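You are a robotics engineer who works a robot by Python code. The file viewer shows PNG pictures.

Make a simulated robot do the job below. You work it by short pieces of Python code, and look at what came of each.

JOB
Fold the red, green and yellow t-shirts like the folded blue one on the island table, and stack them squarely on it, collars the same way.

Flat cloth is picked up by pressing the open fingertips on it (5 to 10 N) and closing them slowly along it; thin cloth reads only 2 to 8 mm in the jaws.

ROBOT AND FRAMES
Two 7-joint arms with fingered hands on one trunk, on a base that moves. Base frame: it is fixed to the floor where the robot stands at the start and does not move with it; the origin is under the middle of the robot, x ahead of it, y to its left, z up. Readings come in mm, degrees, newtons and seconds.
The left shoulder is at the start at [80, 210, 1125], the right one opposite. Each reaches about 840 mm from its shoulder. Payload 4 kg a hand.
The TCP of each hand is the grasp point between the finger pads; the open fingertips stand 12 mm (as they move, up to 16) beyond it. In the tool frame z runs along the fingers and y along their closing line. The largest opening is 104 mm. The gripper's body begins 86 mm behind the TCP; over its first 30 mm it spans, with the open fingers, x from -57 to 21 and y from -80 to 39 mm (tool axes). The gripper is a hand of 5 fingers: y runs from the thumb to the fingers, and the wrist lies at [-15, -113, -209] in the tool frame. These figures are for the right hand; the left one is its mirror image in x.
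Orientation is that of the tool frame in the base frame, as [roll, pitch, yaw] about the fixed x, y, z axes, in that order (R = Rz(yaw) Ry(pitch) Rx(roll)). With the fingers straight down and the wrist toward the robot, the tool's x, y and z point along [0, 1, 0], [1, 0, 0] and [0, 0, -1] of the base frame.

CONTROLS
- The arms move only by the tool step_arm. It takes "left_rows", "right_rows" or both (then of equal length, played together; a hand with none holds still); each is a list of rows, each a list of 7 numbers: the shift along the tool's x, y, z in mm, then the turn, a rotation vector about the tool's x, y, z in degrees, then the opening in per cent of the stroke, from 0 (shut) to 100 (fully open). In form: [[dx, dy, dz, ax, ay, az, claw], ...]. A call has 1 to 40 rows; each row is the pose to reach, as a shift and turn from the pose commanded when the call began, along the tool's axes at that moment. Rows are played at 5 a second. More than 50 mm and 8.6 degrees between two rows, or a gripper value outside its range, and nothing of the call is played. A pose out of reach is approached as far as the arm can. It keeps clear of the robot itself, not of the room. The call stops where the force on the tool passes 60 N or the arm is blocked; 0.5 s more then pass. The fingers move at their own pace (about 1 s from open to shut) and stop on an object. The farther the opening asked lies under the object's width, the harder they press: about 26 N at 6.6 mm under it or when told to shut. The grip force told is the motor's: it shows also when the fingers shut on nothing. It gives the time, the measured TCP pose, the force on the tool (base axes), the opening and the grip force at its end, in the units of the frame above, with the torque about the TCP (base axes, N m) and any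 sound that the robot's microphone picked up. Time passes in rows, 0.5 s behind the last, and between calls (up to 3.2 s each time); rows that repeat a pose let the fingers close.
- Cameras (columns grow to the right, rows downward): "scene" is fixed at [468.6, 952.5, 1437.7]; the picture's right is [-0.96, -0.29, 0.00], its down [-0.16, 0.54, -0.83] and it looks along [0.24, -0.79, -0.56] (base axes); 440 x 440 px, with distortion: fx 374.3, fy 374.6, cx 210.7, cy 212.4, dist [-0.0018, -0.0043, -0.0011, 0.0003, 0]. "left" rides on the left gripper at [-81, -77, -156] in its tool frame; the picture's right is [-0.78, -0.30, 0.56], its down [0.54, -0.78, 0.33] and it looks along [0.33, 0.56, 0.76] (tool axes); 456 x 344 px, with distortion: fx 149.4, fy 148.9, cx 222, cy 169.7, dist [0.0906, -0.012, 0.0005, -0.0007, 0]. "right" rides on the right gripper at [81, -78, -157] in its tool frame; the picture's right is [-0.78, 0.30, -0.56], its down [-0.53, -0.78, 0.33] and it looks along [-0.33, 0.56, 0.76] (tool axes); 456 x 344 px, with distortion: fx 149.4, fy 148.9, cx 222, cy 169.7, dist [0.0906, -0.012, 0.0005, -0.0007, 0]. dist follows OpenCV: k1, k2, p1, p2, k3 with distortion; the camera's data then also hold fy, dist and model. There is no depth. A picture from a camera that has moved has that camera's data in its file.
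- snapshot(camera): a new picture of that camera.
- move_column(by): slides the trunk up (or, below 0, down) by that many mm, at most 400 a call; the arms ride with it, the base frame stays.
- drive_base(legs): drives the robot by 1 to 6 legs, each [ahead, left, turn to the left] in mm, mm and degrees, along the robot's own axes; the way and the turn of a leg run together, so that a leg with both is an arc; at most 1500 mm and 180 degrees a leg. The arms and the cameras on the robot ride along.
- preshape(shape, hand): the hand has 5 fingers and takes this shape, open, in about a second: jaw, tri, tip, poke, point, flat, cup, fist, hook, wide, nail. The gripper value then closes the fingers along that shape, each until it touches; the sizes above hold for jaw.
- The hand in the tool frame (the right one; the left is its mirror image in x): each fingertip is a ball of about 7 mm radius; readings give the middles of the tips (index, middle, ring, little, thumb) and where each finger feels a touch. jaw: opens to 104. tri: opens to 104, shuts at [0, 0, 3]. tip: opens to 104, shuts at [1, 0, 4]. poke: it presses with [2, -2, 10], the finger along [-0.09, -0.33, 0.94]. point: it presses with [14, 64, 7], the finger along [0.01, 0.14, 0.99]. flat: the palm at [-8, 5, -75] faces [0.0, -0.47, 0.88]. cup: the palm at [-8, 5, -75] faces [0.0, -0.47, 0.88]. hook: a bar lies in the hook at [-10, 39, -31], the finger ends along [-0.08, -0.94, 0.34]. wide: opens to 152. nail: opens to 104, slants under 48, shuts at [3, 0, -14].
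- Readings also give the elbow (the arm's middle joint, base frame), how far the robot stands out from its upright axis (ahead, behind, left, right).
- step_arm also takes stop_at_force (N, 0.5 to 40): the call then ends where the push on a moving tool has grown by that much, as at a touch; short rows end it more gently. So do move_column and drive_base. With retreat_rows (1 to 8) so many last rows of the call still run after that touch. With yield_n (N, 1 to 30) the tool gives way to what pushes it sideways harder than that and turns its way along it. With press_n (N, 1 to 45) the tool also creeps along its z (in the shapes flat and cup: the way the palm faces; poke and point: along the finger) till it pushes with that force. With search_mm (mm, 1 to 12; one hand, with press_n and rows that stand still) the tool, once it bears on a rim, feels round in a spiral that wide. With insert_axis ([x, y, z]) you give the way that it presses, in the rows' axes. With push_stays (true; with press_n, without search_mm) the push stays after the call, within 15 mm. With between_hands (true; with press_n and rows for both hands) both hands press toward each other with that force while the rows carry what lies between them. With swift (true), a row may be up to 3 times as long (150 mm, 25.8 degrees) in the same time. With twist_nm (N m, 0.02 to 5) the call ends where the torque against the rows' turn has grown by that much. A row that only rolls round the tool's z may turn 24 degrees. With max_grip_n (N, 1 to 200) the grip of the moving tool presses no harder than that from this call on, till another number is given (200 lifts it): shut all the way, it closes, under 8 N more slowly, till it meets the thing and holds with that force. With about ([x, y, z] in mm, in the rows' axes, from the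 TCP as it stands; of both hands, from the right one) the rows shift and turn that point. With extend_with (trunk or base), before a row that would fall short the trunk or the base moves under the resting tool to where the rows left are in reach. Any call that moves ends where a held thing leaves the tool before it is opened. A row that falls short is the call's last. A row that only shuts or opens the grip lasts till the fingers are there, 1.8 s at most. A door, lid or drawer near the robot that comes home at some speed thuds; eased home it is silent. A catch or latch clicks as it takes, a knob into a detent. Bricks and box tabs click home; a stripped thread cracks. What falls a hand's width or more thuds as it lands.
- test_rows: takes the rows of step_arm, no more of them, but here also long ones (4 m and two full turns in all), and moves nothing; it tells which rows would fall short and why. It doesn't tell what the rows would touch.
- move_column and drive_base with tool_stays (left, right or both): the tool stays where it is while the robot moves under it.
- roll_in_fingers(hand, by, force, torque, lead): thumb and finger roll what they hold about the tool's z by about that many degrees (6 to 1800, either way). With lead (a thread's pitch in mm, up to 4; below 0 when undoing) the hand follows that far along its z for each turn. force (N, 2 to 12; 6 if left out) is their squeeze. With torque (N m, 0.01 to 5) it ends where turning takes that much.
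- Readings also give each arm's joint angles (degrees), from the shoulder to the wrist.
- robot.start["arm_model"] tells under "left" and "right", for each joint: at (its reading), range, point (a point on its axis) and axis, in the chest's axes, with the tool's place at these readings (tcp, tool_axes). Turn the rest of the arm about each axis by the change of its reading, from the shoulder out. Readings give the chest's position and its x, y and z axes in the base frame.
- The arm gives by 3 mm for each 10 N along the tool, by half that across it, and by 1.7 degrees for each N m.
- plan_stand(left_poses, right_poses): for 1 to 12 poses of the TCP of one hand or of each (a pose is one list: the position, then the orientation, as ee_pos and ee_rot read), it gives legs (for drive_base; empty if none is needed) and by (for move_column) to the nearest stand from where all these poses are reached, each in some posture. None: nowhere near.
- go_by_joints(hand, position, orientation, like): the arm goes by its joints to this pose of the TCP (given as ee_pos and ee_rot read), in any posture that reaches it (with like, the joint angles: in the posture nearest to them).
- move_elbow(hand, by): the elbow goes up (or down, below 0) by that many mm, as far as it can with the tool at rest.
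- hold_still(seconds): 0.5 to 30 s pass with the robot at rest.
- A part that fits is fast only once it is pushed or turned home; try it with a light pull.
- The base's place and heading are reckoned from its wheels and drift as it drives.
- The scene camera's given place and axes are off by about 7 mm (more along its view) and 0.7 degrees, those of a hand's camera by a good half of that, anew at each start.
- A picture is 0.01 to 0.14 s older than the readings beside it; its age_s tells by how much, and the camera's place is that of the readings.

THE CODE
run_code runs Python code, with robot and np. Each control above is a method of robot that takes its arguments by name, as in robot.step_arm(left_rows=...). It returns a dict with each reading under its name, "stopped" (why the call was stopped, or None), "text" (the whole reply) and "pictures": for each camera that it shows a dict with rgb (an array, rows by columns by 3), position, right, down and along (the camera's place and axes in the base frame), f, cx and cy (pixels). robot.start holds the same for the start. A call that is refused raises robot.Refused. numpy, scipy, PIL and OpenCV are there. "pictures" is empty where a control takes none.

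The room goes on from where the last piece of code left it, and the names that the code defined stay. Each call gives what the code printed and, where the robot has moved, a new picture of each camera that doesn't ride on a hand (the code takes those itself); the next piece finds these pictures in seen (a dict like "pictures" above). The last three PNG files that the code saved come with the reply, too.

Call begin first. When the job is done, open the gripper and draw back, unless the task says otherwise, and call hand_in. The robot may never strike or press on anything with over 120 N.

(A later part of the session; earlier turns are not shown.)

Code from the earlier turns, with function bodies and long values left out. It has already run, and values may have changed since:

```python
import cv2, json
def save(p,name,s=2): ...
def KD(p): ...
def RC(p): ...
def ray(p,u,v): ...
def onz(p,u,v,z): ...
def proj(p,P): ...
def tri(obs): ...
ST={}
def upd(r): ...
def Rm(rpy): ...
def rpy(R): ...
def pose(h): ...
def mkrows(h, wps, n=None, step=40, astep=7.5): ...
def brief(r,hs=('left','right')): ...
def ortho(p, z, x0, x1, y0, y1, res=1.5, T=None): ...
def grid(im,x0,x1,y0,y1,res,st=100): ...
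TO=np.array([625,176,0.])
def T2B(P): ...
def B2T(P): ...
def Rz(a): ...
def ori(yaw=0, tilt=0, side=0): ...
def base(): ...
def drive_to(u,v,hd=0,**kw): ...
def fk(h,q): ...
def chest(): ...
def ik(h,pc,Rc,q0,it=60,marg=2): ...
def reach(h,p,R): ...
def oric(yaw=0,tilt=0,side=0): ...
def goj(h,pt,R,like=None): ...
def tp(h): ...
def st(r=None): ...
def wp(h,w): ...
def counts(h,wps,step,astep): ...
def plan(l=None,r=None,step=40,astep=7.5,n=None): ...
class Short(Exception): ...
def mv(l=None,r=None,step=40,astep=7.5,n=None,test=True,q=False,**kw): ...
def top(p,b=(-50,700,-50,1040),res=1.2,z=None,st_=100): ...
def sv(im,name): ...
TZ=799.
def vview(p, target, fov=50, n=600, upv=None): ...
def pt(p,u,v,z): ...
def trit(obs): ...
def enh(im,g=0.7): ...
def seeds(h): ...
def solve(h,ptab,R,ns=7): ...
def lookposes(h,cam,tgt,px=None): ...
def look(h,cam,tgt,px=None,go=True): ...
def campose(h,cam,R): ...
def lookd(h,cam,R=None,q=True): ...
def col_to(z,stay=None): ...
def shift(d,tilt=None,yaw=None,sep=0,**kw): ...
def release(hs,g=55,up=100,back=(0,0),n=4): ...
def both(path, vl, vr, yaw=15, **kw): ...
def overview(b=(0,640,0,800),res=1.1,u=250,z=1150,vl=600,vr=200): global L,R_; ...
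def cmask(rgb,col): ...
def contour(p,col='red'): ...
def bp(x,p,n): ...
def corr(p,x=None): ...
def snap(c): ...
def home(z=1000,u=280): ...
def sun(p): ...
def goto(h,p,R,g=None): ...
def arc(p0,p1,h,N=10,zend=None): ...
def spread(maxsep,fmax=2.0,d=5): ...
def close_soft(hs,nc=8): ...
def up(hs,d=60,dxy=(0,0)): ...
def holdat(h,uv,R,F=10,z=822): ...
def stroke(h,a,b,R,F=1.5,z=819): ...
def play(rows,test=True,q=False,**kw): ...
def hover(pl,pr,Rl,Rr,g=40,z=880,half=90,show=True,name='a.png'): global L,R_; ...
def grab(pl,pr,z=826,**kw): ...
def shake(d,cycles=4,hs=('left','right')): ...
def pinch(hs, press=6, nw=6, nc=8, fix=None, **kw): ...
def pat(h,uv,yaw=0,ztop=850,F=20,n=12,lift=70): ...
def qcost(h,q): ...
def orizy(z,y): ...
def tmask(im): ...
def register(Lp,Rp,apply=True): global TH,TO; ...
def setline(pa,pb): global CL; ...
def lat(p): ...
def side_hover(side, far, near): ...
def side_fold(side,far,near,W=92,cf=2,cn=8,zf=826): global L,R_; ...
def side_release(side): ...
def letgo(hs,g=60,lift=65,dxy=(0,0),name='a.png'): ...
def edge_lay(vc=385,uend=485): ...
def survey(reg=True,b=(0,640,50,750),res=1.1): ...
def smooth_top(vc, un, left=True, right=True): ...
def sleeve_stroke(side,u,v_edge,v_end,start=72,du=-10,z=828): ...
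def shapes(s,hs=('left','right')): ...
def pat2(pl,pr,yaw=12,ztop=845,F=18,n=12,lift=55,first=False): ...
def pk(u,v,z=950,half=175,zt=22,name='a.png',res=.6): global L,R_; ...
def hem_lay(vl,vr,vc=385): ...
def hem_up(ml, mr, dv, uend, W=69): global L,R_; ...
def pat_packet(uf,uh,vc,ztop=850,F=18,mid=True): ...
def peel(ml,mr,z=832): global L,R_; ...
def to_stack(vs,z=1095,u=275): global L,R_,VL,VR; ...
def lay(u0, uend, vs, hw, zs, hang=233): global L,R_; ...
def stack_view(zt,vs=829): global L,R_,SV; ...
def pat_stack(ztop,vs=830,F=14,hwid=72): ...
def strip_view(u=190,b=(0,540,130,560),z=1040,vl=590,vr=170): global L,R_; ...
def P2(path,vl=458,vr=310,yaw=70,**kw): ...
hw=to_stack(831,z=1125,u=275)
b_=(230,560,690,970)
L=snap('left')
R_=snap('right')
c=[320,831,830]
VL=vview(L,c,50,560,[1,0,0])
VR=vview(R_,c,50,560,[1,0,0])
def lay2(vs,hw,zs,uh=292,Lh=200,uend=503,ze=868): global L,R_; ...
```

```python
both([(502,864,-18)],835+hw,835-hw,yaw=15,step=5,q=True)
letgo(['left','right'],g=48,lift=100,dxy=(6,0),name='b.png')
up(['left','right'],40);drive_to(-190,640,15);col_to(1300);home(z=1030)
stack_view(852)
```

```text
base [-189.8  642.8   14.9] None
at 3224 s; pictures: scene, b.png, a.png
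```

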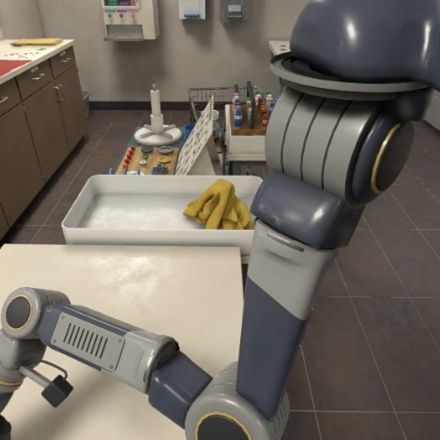

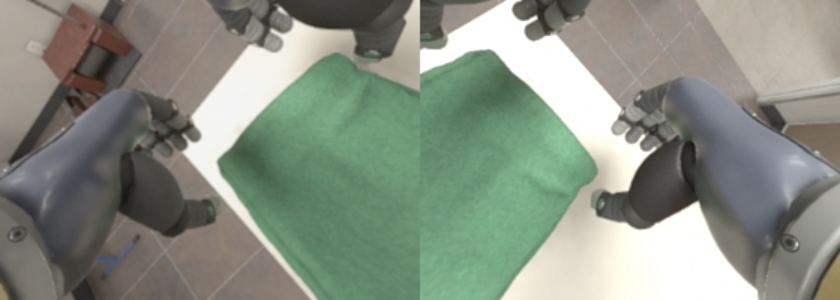

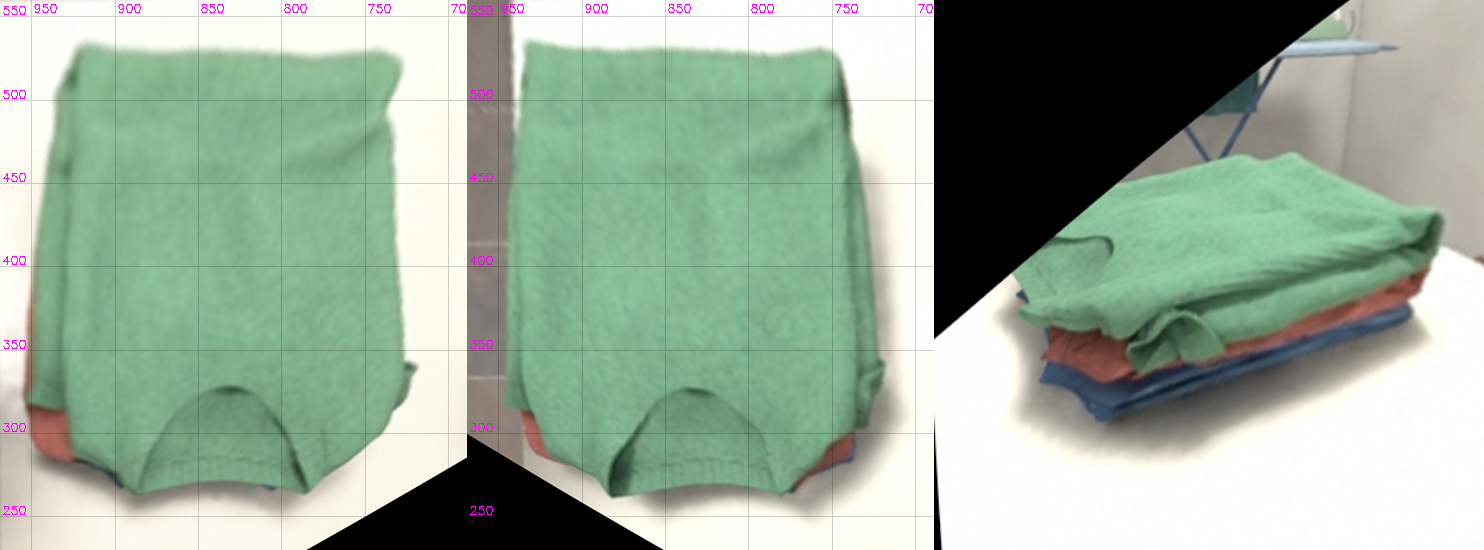

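```python
def tri_top(pa,pb,z):
    # points read from the two top views (table u,v at plane z) -> 3D
    o=[]
    for p,q in((L,pa),(R_,pb)):
        uv=proj(p,T2B([q[0],q[1],z])[None])[0];o.append((p,uv[0],uv[1]))
    return trit(o)
def pxuv(x,y,k,vs=829): return (560-y*.6, vs+140-(x-467*k)*.6)
for nm,a,b in [('neck',(230,386),(690,388)),('tipL',(134,494),(611,497)),('tipR',(307,492),(782,494)),('hemL',(33,405),(507,405)),('stub',(417,366),(884,361)),('farL',(82,42),(527,42)),('farR',(398,55),(838,54))]:
    print(nm,tri_top(pxuv(*a,0),pxuv(*b,1),852))
print(B2T(L['position']),B2T(R_['position']))
```

```text
neck (array([326.4, 833.1, 857.6]), [0.6, 0.6])
tipL (array([263. , 887.1, 843.8]), [0.9, 0.9])
tipR (array([264.5, 781.4, 845.4]), [0.6, 0.6])
hemL (array([318.2, 949.3, 846.3]), [0.0, 0.0])
stub (array([341.7, 718.8, 852.5]), [1.4, 1.4])
farL (array([519.1, 921.1, 868.8]), [0.0, 0.0])
farR (array([508.6, 744.4, 872.5]), [0.2, 0.2])
[ 250.43570868  943.00339977 1157.13703758] [ 251.33356635  716.68293392 1155.29110122]
at 3224 s; pictures: none, as the robot has not moved
```

```python
import time
home(z=1050);shapes('flat')
print([k for k in ST if 'tip' in k.lower()])
for h in('left','right'):
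    k=[k for k in ST if 'tip' in k.lower() and h in k][0];P,R=pose(h)
    print(h,np.round((np.array(ST[k])-P)@R))
```

```text
['left_fingertips', 'right_fingertips']
left [[-892. -787. 1074.]
 [-888. -762. 1069.]
 [-899. -744. 1074.]
 [-926. -725. 1085.]
 [-927. -822. 1097.]]
right [[ -142.  -953.  1070.]
 [ -122.  -967.  1065.]
 [ -120.  -989.  1069.]
 [ -128. -1020.  1080.]
 [ -195.  -944.  1093.]]
at 3230 s; pictures: scene
```

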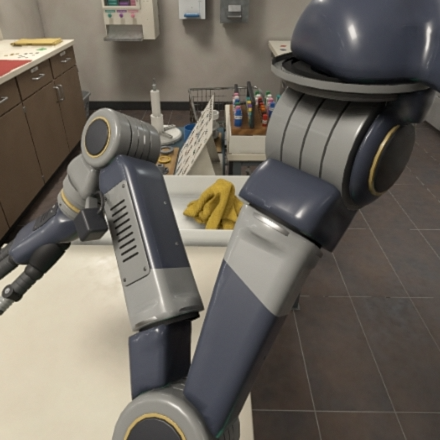

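```python
print(ST['left_fingertips'],ST['right_fingertips'])
ft=np.array([0,.88,.47]);nt=np.array([0,-.47,.88])
for h in('left','right'):
    P,R=pose(h);X=np.array(ST[h+'_fingertips'],float)
    print(h,P.round(),[(round(x[0]),round(x@ft),round(x@nt)) for x in X])
def flatR(nrm,fdir):
    n=T2B(nrm)-TO;f=T2B(fdir)-TO;n/=np.linalg.norm(n);f=f-n*(f@n);f/=np.linalg.norm(f)
    a=ft/np.linalg.norm(ft);b=nt/np.linalg.norm(nt)
    return np.column_stack([np.cross(f,n),f,n])@np.column_stack([np.cross(a,b),a,b]).T
```

```text
[[-12.0, 96.5, -24.1], [11.5, 105.9, -19.5], [32.2, 98.0, -24.2], [55.2, 75.2, -35.8], [-39.9, 56.2, -46.9]] [[10.6, 94.6, -21.5], [-11.9, 104.3, -17.2], [-32.0, 95.3, -21.0], [-54.1, 71.8, -32.2], [45.4, 54.1, -45.4]]
left [ 594. 1120. 1050.] [(-12, 74, -67), (12, 84, -67), (32, 75, -67), (55, 49, -67), (-40, 27, -68)]
right [ 750.  709. 1050.] [(11, 73, -63), (-12, 84, -64), (-32, 74, -63), (-54, 48, -62), (45, 26, -65)]
at 3230 s; pictures: none, as the robot has not moved
```

```python
RL=flatR([0,-1,0],[.707,0,-.707]);RR=flatR([0,1,0],[.707,0,-.707])
def sq(u,vl,vr,zb): return dict(l=[([u-28,vl-59,zb+83],RL)],r=[([u-28,vr+59,zb+83],RR)])
drive_to(-230,720,12)
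for h,k in(('left','l'),('right','r')):
    w=sq(335,990,680,930)[k][0];print(h,solve(h,*w))
print(base(),ST['chest position'])
```

```text
base [-232.3  720.5   12.2] None
left (np.float64(0.19635576286628362), array([ 36.13155958,  28.11470551, -40.49268671,  87.91634215,  49.66353329, -68.89582633,  73.85922305]))
right (np.float64(1.5583560821679265), array([-68.0249814 ,  15.58824348,  72.96365129, 109.21375121,   9.28094094, -69.55413427,  81.60038776]))
[-232.32048331  720.51749952   12.21950041] [179.4, 808.6, 1298.7]
at 3232 s; pictures: scene
```

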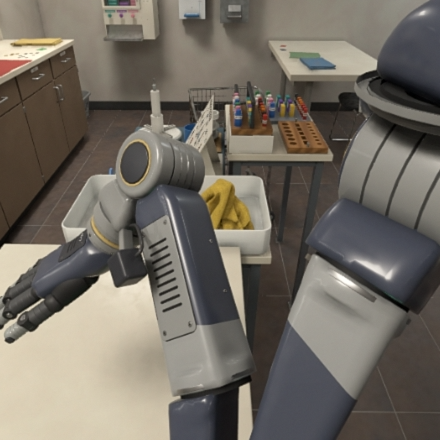

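```python
col_to(1240,stay='both')
mv(**sq(335,985,685,930),q=True)
mv(**sq(335,975,698,807),step=20,stop_at_force=6)
L=snap('left');R_=snap('right');sv(cv2.resize(enh(np.hstack([L['rgb'],R_['rgb']]),.6),None,fx=1.5,fy=1.5,interpolation=cv2.INTER_CUBIC),'a.png')
```

```text
l [306.8 915.6 890.1] F [0.4, -0.1, 1.0] open 0.2 grip 0.1 q [ 34  22 -40  82  48 -61  67]
  r [306.  757.8 889.4] F [-0.4, -0.3, 0.7] open 0.0 grip 0.2 q [-57  76 128 100  -5 -60   3]
at 3243 s; pictures: scene, a.png
```

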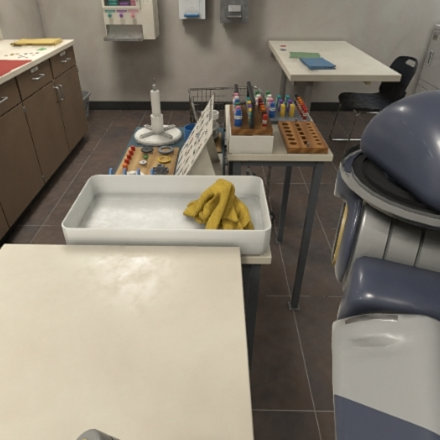

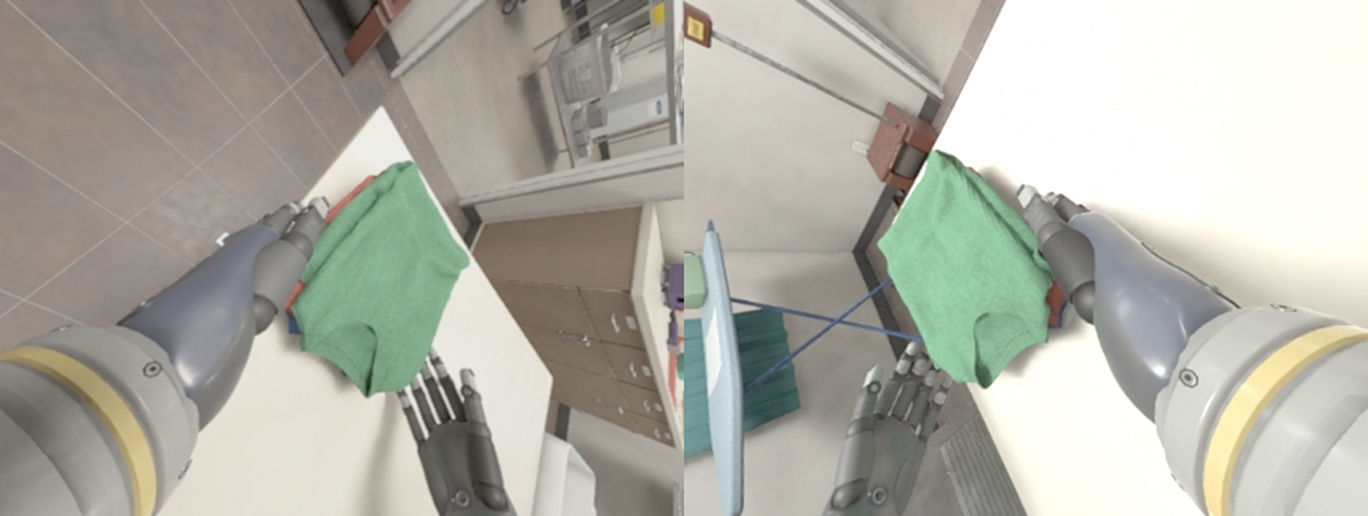

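```python
def squeeze(u,vl=927,vr=734,zb=807,ol=975,orr=698):
    mv(**sq(u,ol,orr,zb),step=20,q=True,test=False)
    mv(**sq(u,vl,vr,zb),step=6,stop_at_force=8)
    mv(**sq(u,ol,orr,zb),step=12,q=True,test=False)
squeeze(335)
squeeze(410)
mv(**sq(400,985,690,940),q=True)
shapes('jaw');col_to(1300);home(z=1030);stack_view(852)
```

```text
l [306.3 870.  888.5] F [-0.6, 1.4, 0.6] open 0.2 grip 0.1 q [ 28  20 -41  84  42 -57  74]
  r [307.4 793.9 891.3] F [0.0, -1.6, -1.0] open 0.0 grip 0.1 q [-61  78 129  98  -6 -53   4]
  l [381.3 868.4 888.9] F [0.1, 2.2, -0.8] open 0.2 grip 0.0 q [ 18  34 -38  66  49 -51  74]
  r [383.1 793.9 889.8] F [1.2, -0.9, 0.3] open 0.0 grip 0.1 q [-50  77 122  83 -16 -49  11]
at 3268 s; pictures: scene, a.png
```

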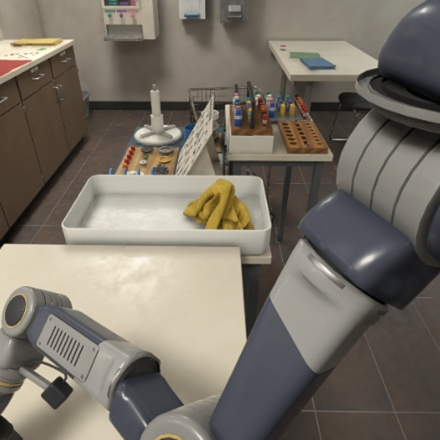

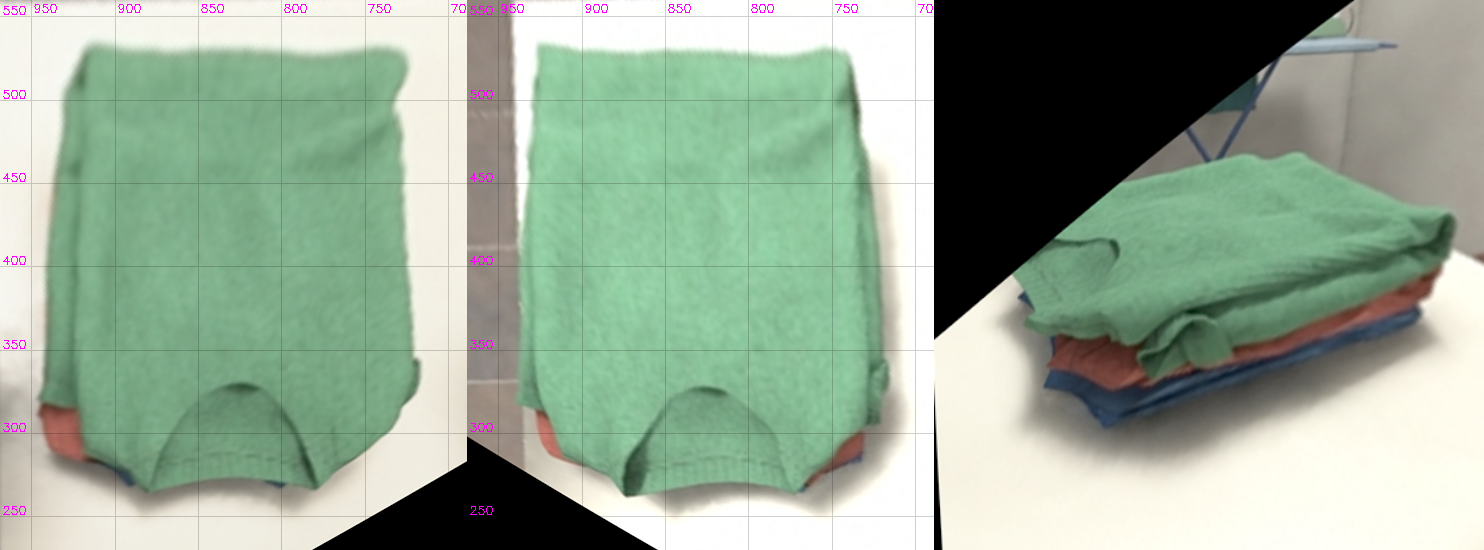

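```python
drive_to(-200,598,12);drive_to(-88,598,12);col_to(1280)
mv(l=[([496,897,940],ori(-15,-12),52)],r=[([490,766,940],ori(15,-12),52)],q=True)
L=snap('left');R_=snap('right');b_=(380,580,690,970);sv(enh(np.hstack([top(L,b_,.5,z=866,st_=50),top(R_,b_,.5,z=866,st_=50)])),'a.png');st()
```

```text
base [-200.4  602.2   12.4] None
base [-87.1 592.5  12.1] None
  l [496.5 895.1 941.2] F [0.5, 1.0, -0.4] open 52.5 grip 0.0 q [ 25  60 -56  57  50 -72  -7]
  r [491.3 765.9 940.4] F [-0.2, -0.2, -1.0] open 50.8 grip 0.0 q [-51  64  61  52 -54 -69   5]
at 3277 s; pictures: scene, a.png
```

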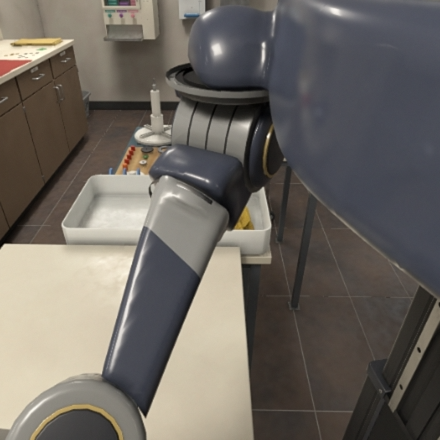

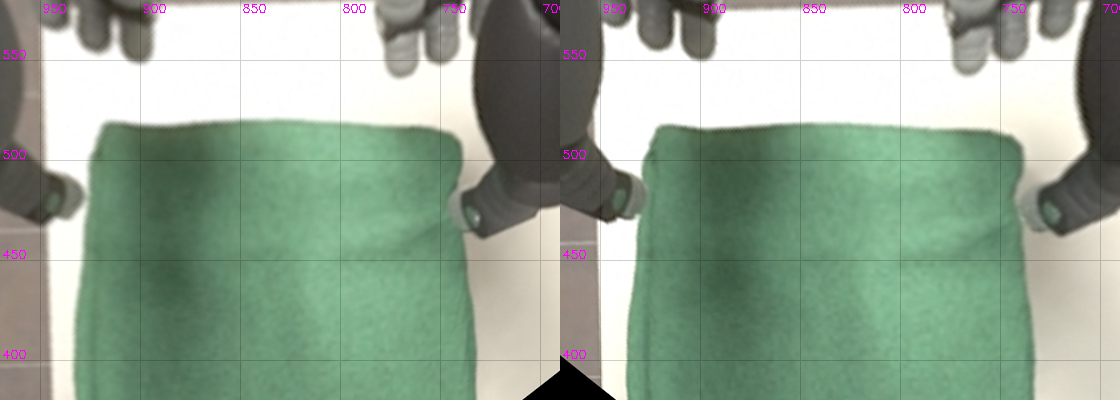

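```python
mv(l=[([499,895,861],ori(-15,-6))],r=[([496,768,861],ori(15,-6))],step=12,q=True,stop_at_force=10)
close_soft(['left','right'])
a,b=tp('left'),tp('right')
both([(490,885,-10),(455,955,-12)],a[1],b[1],yaw=15,step=10)
L=snap('left');R_=snap('right');sv(cv2.resize(enh(np.hstack([L['rgb'],R_['rgb']]),.6),None,fx=1.4,fy=1.4,interpolation=cv2.INTER_CUBIC),'a.png')
```

```text
closed [('l', array([500., 897., 861.]), 13.8, 0.4), ('r', array([496., 768., 860.]), 13.1, 0.9)]
  l [452.4 896.9 952.2] F [-0.1, 0.4, 0.7] open 9.6 grip 13.6 q [ 32  55 -57  71  47 -78  -4]
  r [454.7 770.3 955.5] F [0.3, -0.3, -0.3] open 12.7 grip 13.6 q [-58  61  62  62 -53 -73   4]
at 3287 s; pictures: scene, a.png
```

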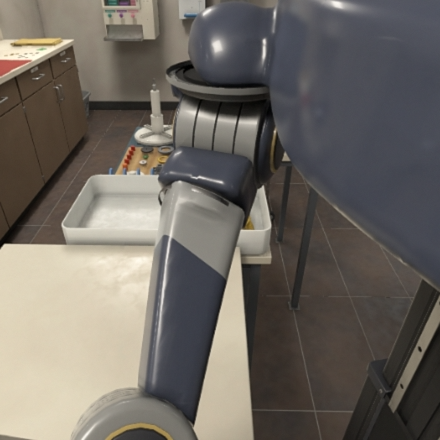

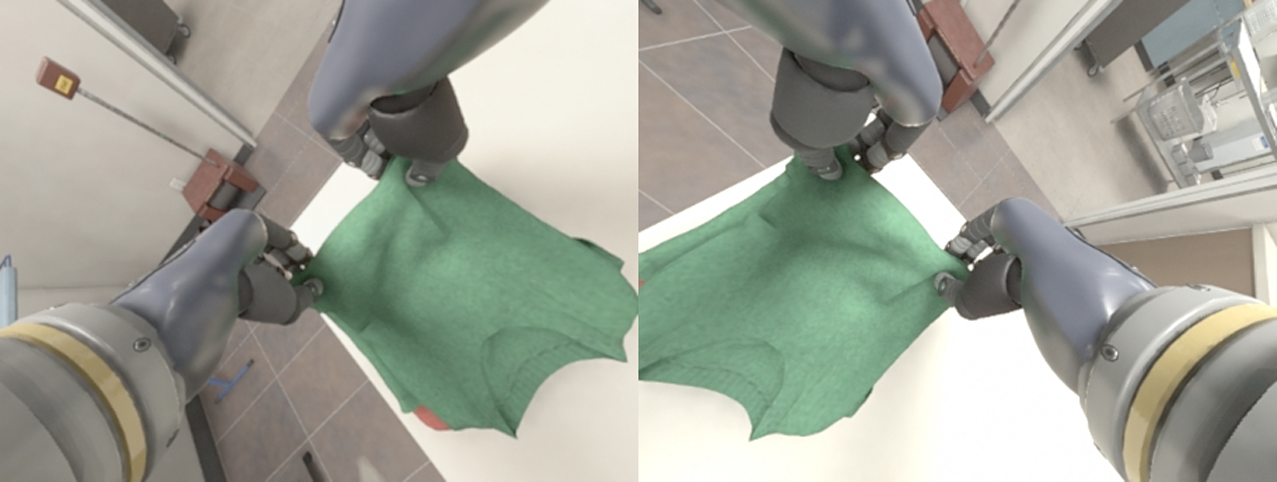

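```python
both([(395,1030,-8),(330,1095,-3),(305,1130,2)],897,770,yaw=15,step=12,q=True)
hw=63.5
both([(330,1130,4)],650+hw,650-hw,yaw=15,step=14,q=True)
L=snap('left');sv(enh(top(L,(230,560,690,970),.7,z=832,st_=50)),'a.png')
drive_to(-200,560,0)
b=base();both([(b[0]+470,1110,6)],b[1]+hw,b[1]-hw,yaw=15,step=14,q=True)
drive_to(-400,560,0);drive_to(-400,150,0)
both([(265,1090,8)],112+hw,112-hw,yaw=15,step=14)
L=snap('left');R_=snap('right');sv(enh(np.hstack([L['rgb'],R_['rgb']]),.6),'b.png')
```

```text
base [-198.8  561.3    0.2] None
base [-394.8  559.9    0.2] None
base [-399.7  155.8    0.7] None
  l [ 265.5  172.8 1091.8] F [-0.6, -0.6, -0.7] open 9.5 grip 13.8 q [ 10  70 -56  69  34 -73  30]
  r [ 263.    44.3 1091. ] F [-0.4, -0.3, -0.3] open 7.7 grip 14.2 q [-38  70  62  77 -33 -76 -40]
at 3311 s; pictures: scene, a.png, b.png
```

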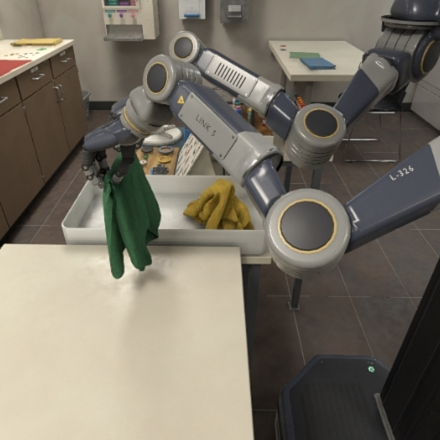

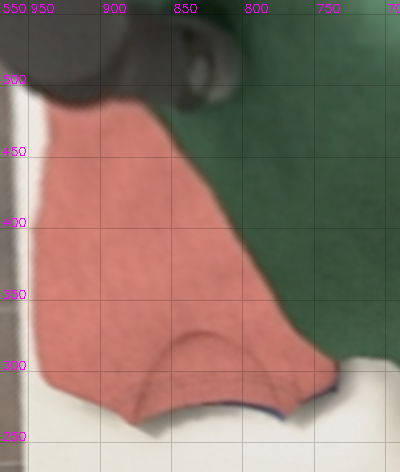

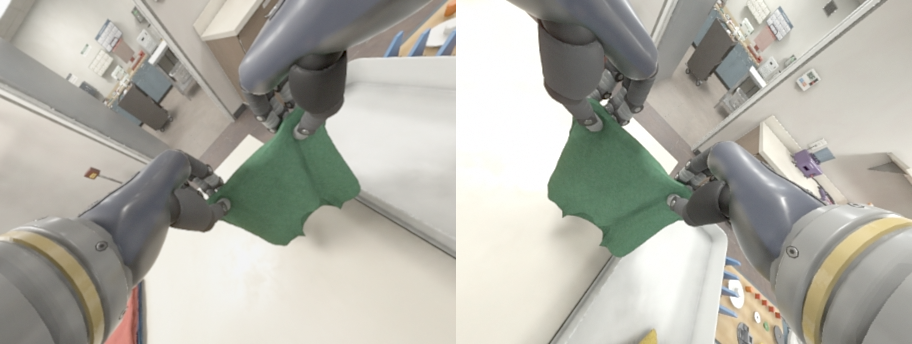

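```python
both([(262,1050,5),(235,1020,3),(175,985,0),(105,922,0),(60,862,5),(48,835,8)],114+hw,114-hw,yaw=15,step=14)
letgo(['left','right'],g=50,lift=130,name='b.png')
home(z=1030);drive_to(-400,400,0);drive_to(-200,400,0)
survey(b=(0,640,-20,980),res=1.5)
```

```text
l [ 48.3 176.6 833.2] F [0.7, -0.3, 0.0] open 9.4 grip 13.5 q [  53   20 -102   96  -10  -56   44]
  r [ 50.7  53.2 833.1] F [0.2, -0.7, 0.8] open 7.7 grip 14.1 q [-99  34 118 102   2 -50 -48]
base [-397.3  398.7    0.3] None
base [-200.2  399.2   -0.2] None
far edge angle 2.09, corner (649,29), n 51 22
at 3340 s; pictures: scene, b.png, a.png
```

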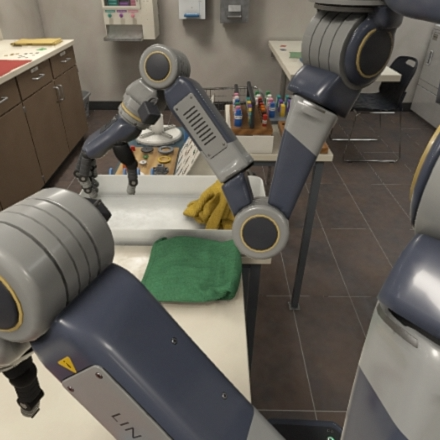

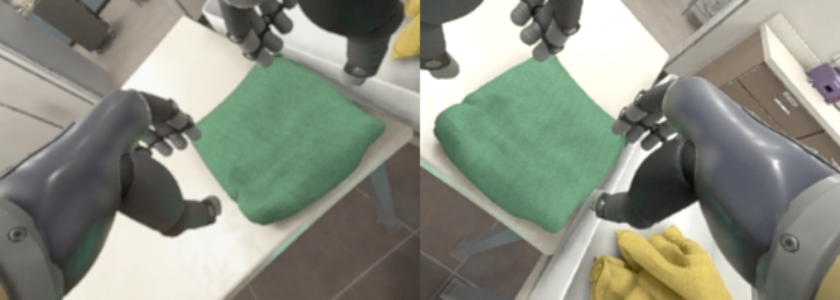

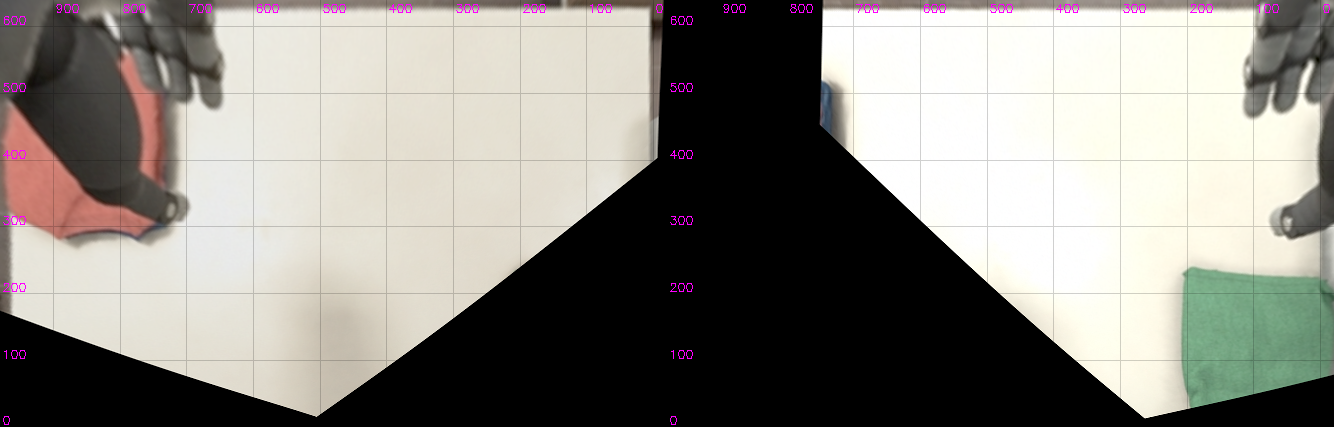

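```python
col_to(1280);home(z=1030);drive_to(-200,598,12);drive_to(-88,598,12)
mv(l=[([498,897,915],ori(-15,-8),50)],r=[([498,770,915],ori(15,-8),50)],q=True)
L=snap('left');R_=snap('right');b_=(380,580,690,970);sv(enh(np.hstack([top(L,b_,.5,z=838,st_=50),top(R_,b_,.5,z=838,st_=50)])),'a.png');st()
```

```text
base [-203.2  595.7   12.3] None
base [-89.2 598.8  11.7] None
  l [498.8 895.8 911. ] F [-0.5, -0.2, 0.3] open 50.6 grip 0.1 q [ 26  56 -57  57  48 -65  -9]
  r [500.2 769.9 914.7] F [0.1, -0.5, 0.4] open 51.0 grip 0.1 q [-52  62  66  52 -56 -60   4]
at 3352 s; pictures: scene, a.png
```

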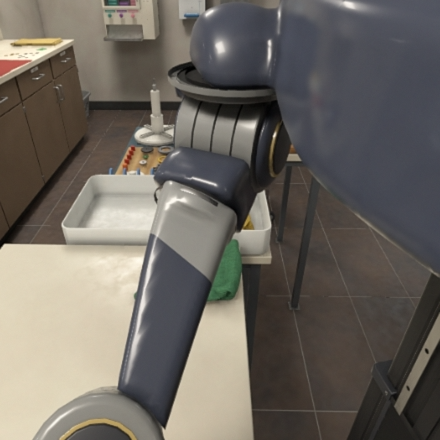

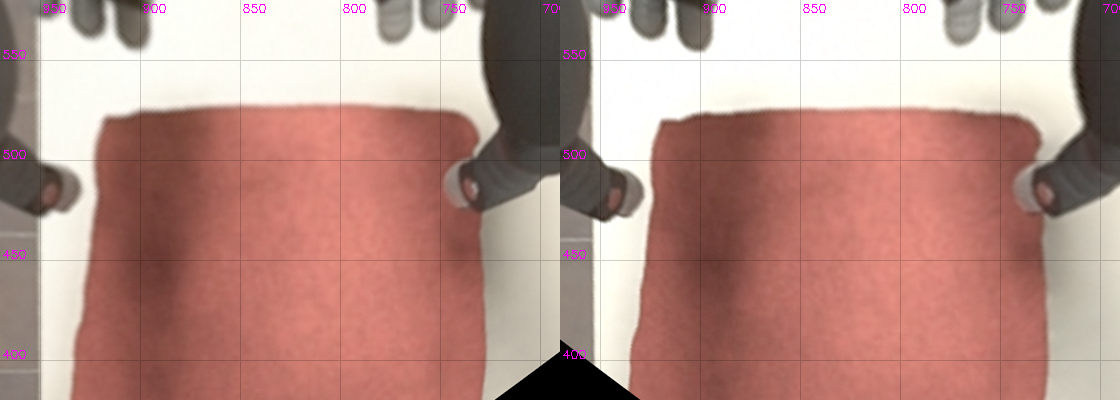

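```python
mv(l=[([506,889,880],ori(-15,-4)),([506,889,833],None)],r=[([506,762,880],ori(15,-4)),([506,762,833],None)],step=12,q=True,stop_at_force=10)
close_soft(['left','right'])
a,b=tp('left'),tp('right')
both([(498,855,-8),(470,910,-10)],a[1],b[1],yaw=15,step=8)
L=snap('left');R_=snap('right');sv(cv2.resize(enh(np.hstack([L['rgb'],R_['rgb']]),.6),None,fx=1.4,fy=1.4,interpolation=cv2.INTER_CUBIC),'a.png')
```

```text
closed [('l', array([507., 890., 837.]), 12.8, 5.7), ('r', array([505., 762., 836.]), 13.8, 5.0)]
  l [468.  890.4 908.3] F [0.0, -0.4, 0.0] open 7.4 grip 13.9 q [ 29  52 -59  65  45 -69  -5]
  r [470.3 763.3 908.1] F [-0.1, 0.3, -0.1] open 6.4 grip 14.5 q [-57  60  68  58 -54 -63   2]
at 3362 s; pictures: scene, a.png
```

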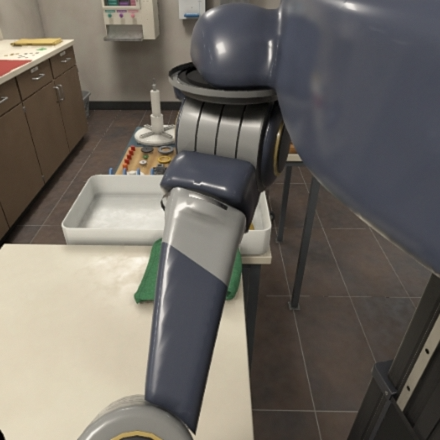

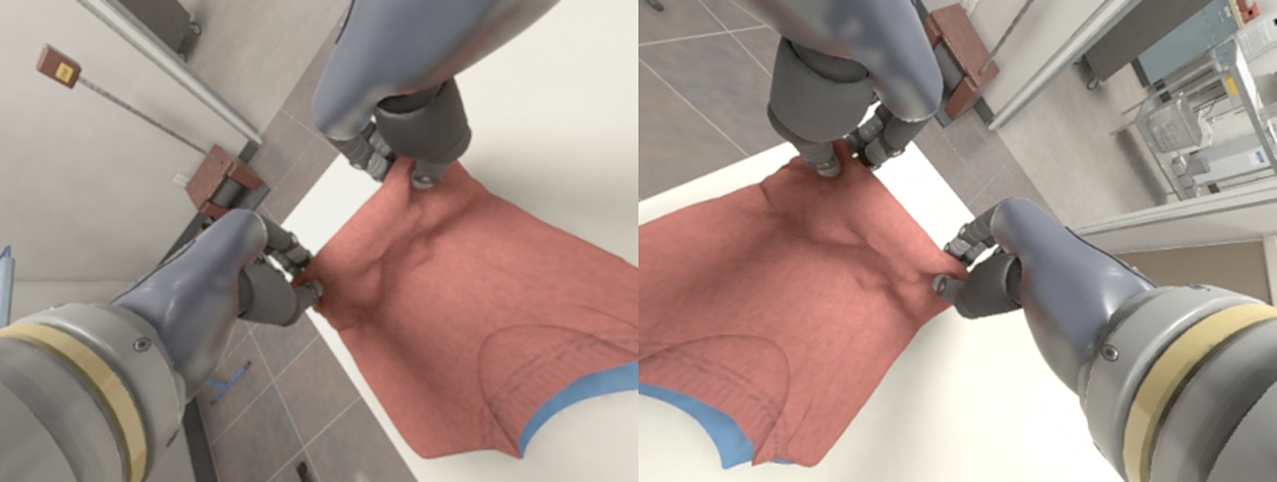

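```python
both([(410,990,-8),(340,1060,-3),(310,1115,2)],890,763,yaw=15,step=12,q=True)
both([(330,1115,4)],600+hw,600-hw,yaw=15,step=14,q=True)
L=snap('left');R_=snap('right');sv(enh(np.hstack([top(L,(230,560,690,970),.6,z=813,st_=50)])),'a.png');st()
```

```text
l [ 331.3  662.7 1113.5] F [0.7, 0.7, -1.1] open 7.3 grip 14.3 q [  12   62  -60  115   36 -102   46]
  r [ 330.8  536.5 1113.4] F [0.1, 0.0, -0.1] open 4.9 grip 13.6 q [-70  65  66 134 -51 -99 -47]
at 3372 s; pictures: scene, a.png
```

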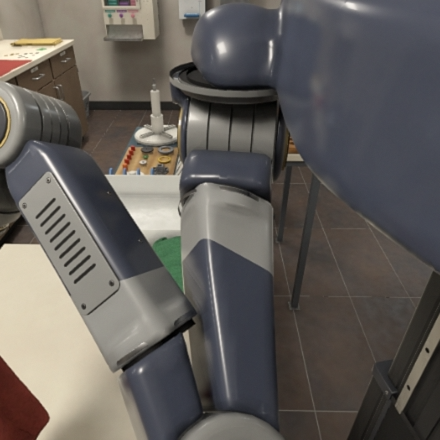

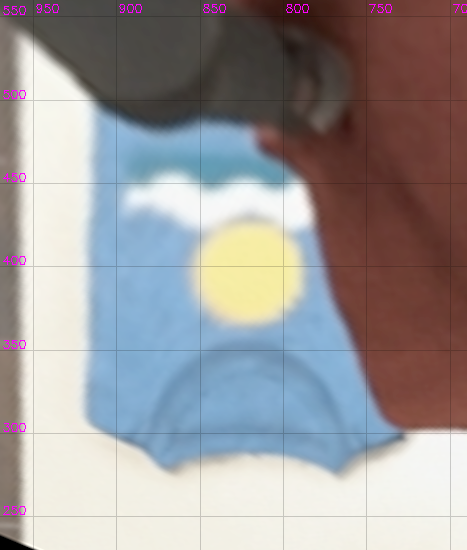

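```python
drive_to(-170,598,0);drive_to(-170,440,0)
both([(500,1085,10)],430+hw,430-hw,yaw=15,step=14,q=True);upd(robot.hold_still(seconds=1))
both([(505,1048,8),(478,1018,3),(420,983,0),(350,920,0),(305,862,5),(292,835,8)],430+hw,430-hw,yaw=15,step=14)
letgo(['left','right'],g=50,lift=110,name='b.png')
pk(400,430)
```

```text
base [-167.4  598.6    0.6] None
base [-171.9  441.1    0.1] None
  l [289.9 495.  836.2] F [-0.2, -0.5, -0.1] open 7.3 grip 13.9 q [  62   16 -100   96   -6  -54   32]
  r [293.6 367.1 835.3] F [-0.3, 1.1, 0.7] open 4.7 grip 13.5 q [-96  33 110  97  -3 -48 -41]
at 3398 s; pictures: scene, b.png, a.png
```

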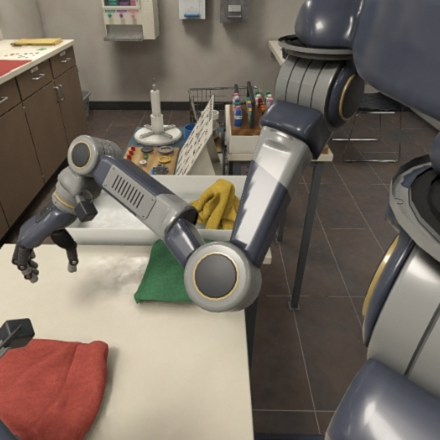

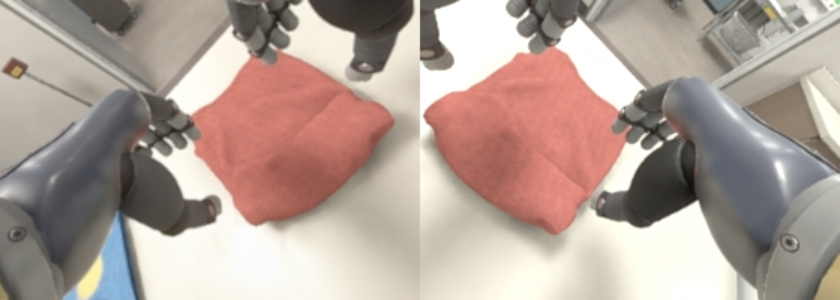

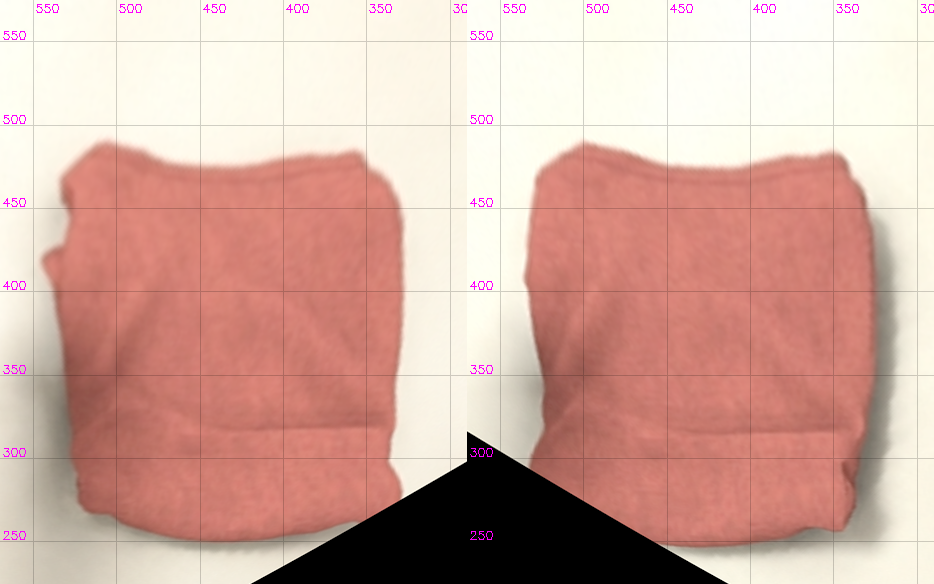

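```python
hover((484,505),(478,360),ori(-15,0),ori(15,0),g=32,z=880,show=False)
grab((484,505),(478,360),z=830,nw=7,press=6,nc=7)
a,b=tp('left'),tp('right')
mv(l=[([465,a[1],860],None),([390,a[1],960],None)],r=[([460,b[1],860],None),([390,b[1],960],None)],step=12)
L=snap('left');R_=snap('right');sv(enh(np.hstack([L['rgb'],R_['rgb']]),.6),'a.png')
```

```text
pinched [('l', array([483., 505., 813.]), 8.2, 6.3), ('r', array([476., 361., 814.]), 8.6, 4.9)]
  l [390.7 505.4 957.2] F [0.2, 0.5, 0.5] open 3.3 grip 13.6 q [ 24  46 -63  88  24 -75  29]
  r [391.  362.5 957.4] F [0.3, -1.2, -0.2] open 7.4 grip 13.3 q [-57  51  72  89 -28 -73 -37]
at 3411 s; pictures: scene, a.png
```

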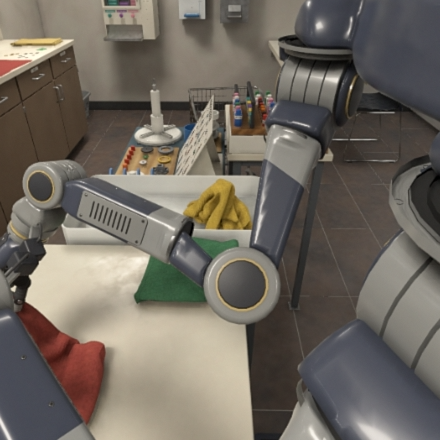

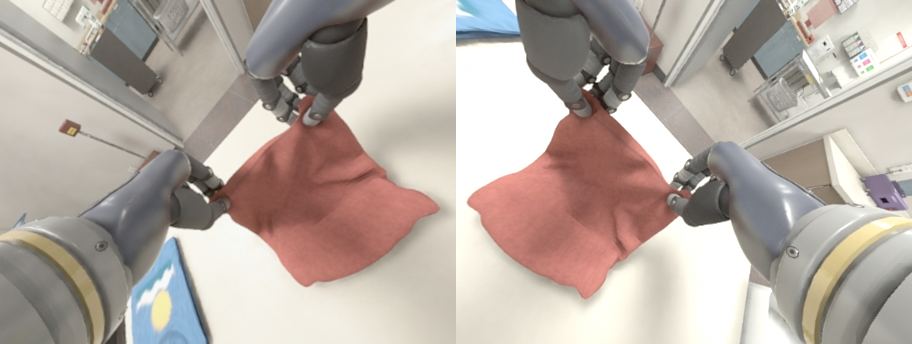

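```python
both([(310,1015,5)],505,362,yaw=15,step=14,q=True)
upd(robot.drive_base(legs=[[-140,0,0]]))
both([(150,960,5),(85,870,5),(70,830,5)],505,362,yaw=15,step=14)
letgo(['left','right'],g=50,lift=110,name='b.png')
drive_to(-230,430);strip_view(u=190,b=(0,560,250,620),z=1030,vl=630,vr=230)
```

```text
l [ 69.9 506.2 829. ] F [-0.1, 0.4, 0.0] open 3.3 grip 14.1 q [  80   27 -133  107  -12  -58   50]
  r [ 71.4 360.8 829.1] F [0.3, -0.6, -0.2] open 7.5 grip 14.2 q [-105   50  132  108    3  -47  -64]
base [-232.9  431.4    0.2] None
at 3433 s; pictures: scene, b.png, a.png
```

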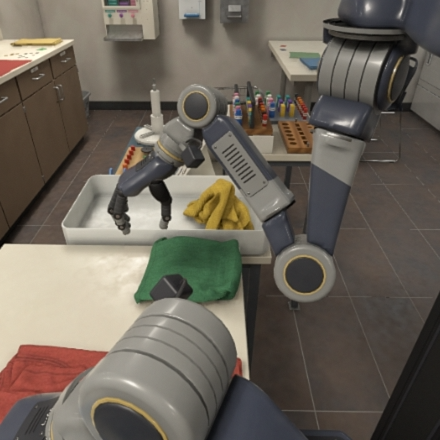

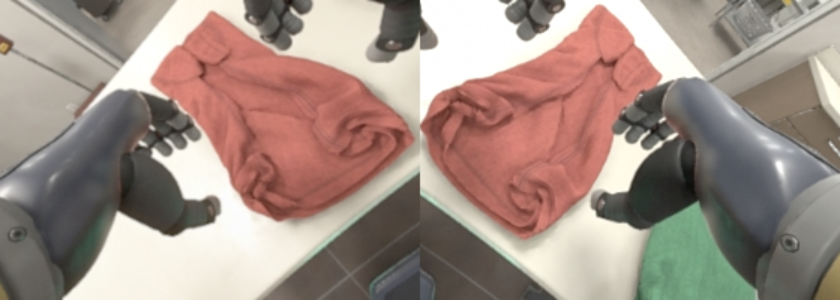

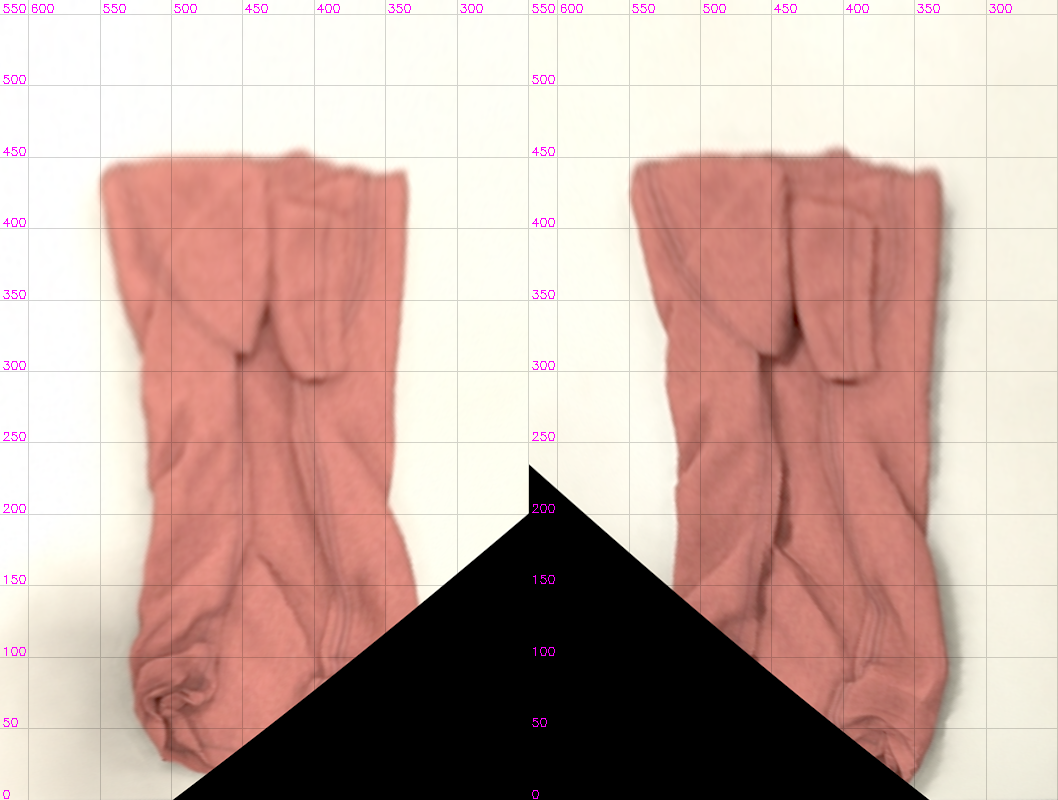

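```python
col_to(1260);drive_to(-190,430)
mv(l=[([385,462,880],ori(-35,0),48)],r=[([330,250,950],ori(35,0),48)],q=True)
mv(l=[([385,462,821],None)],step=15,q=True,test=False,stop_at_force=6)
close_soft(['left'])
mv(l=[([385,480,860],None),([385,560,880],None),([385,620,850],None)],step=15,test=False)
mv(r=[([360,402,880],None)],q=True)
L=snap('left');R_=snap('right');sv(enh(np.hstack([L['rgb'],R_['rgb']]),.6),'b.png');sv(enh(top(R_,(250,500,300,600),.6,z=TZ+15,st_=50)),'a.png')
```

```text
base [-189.2  423.8    0.2] None
closed [('l', array([383., 462., 821.]), 7.2, 1.0)]
  l [385.  619.  850.9] F [-0.8, -0.4, 0.0] open 6.3 grip 14.1 q [ 46  42 -67  74  51 -58 -22]
  r [328.8 251.4 950.9] F [1.1, 0.1, -0.2] open 50.4 grip 0.0 q [-34  37  57  98   0 -98 -58]
at 3450 s; pictures: scene, b.png, a.png
```

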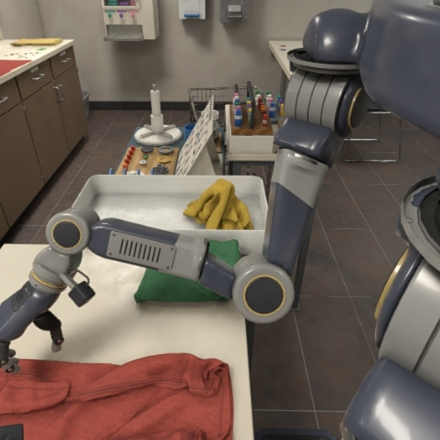

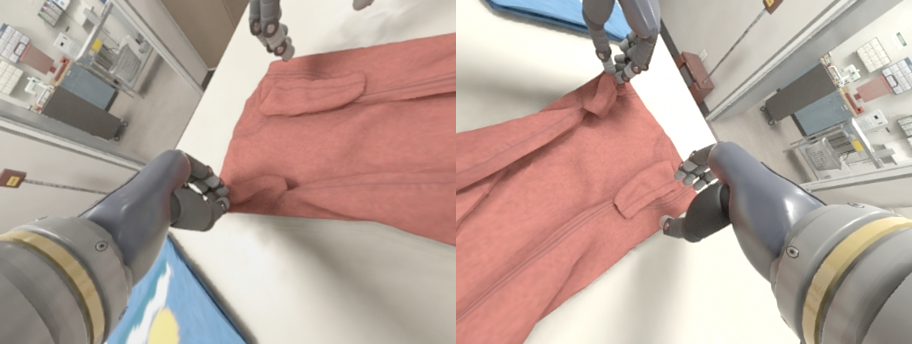

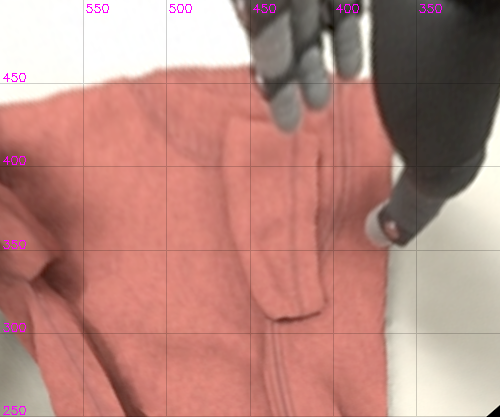

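```python
mv(r=[([378,437,870],ori(55,0),58),([378,437,819],None)],step=15,q=True,stop_at_force=6)
close_soft(['right'])
mv(l=[([380,600,880],None),([360,590,980],ori(-20,5))],r=[([378,420,870],None),([360,300,980],ori(25,5))],step=15)
col_to(1440)
both([(330,1350,30)],590,270,yaw=10,step=25,q=True)
spread(500,fmax=1.5,d=12)
L=snap('left');R_=snap('right');sv(enh(np.hstack([L['rgb'],R_['rgb']]),.6),'a.png');st()
```

```text
closed [('r', array([379., 437., 819.]), 12.7, 0.1)]
  l [360.7 590.3 980.2] F [0.0, -0.7, -0.5] open 6.2 grip 13.5 q [ 46  44 -63  99  36 -74  10]
  r [360.  300.1 978.3] F [-0.2, -0.7, -0.9] open 9.3 grip 14.0 q [-42  40  56  99  -6 -89 -44]
 sep 318 T 0.5; sep 343 T 0.2; sep 367 T 0.3; sep 391 T 0.2; sep 413 T 0.8; sep 435 T 1.4; sep 459 T 3.3;
  l [ 328.7  658.  1350.6] F [2.0, -3.3, -0.2] open 5.7 grip 13.7 q [ 57  49 -46 124  40 -79  16]
  r [ 328.1  198.5 1349.9] F [-1.2, 2.9, 0.0] open 9.4 grip 14.3 q [ -30   55   55  124   -1 -103  -46]
at 3476 s; pictures: scene, a.png
```

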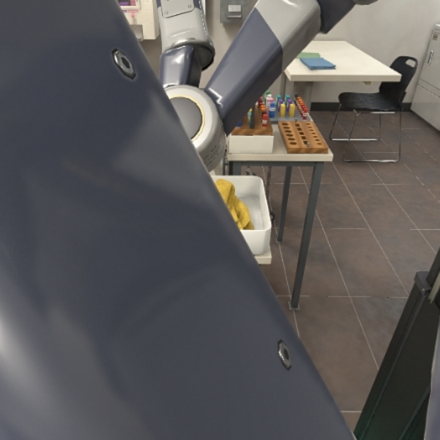

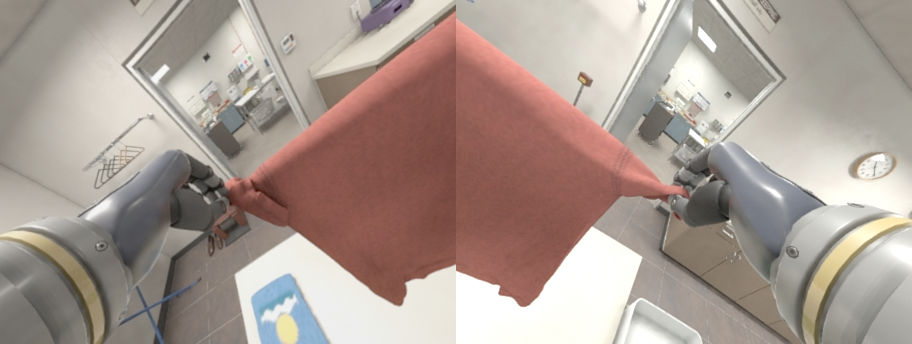

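```python
shift([0,0,0],sep=-10,q=True)
shake([45,0,20],3)
edge_lay(445,480)
drive_to(-200,420)
survey(b=(0,640,130,750),res=.9)
```

```text
base [-546.1  453.9    0.7] None
base [-176.3  442.8   -0.7] None
  l [478.7 666.6 825.4] F [0.7, -1.6, 0.2] open 5.6 grip 13.9 q [ 44  30 -61  72   0 -28  28]
  r [480.4 222.5 823.4] F [-0.5, 1.1, 0.4] open 9.3 grip 13.8 q [-36  31  64  71  13 -32 -47]
base [-201.5  415.9    0.5] None
far edge angle 1.26, corner (639,24), n 52 22
at 3512 s; pictures: scene, a.png
```

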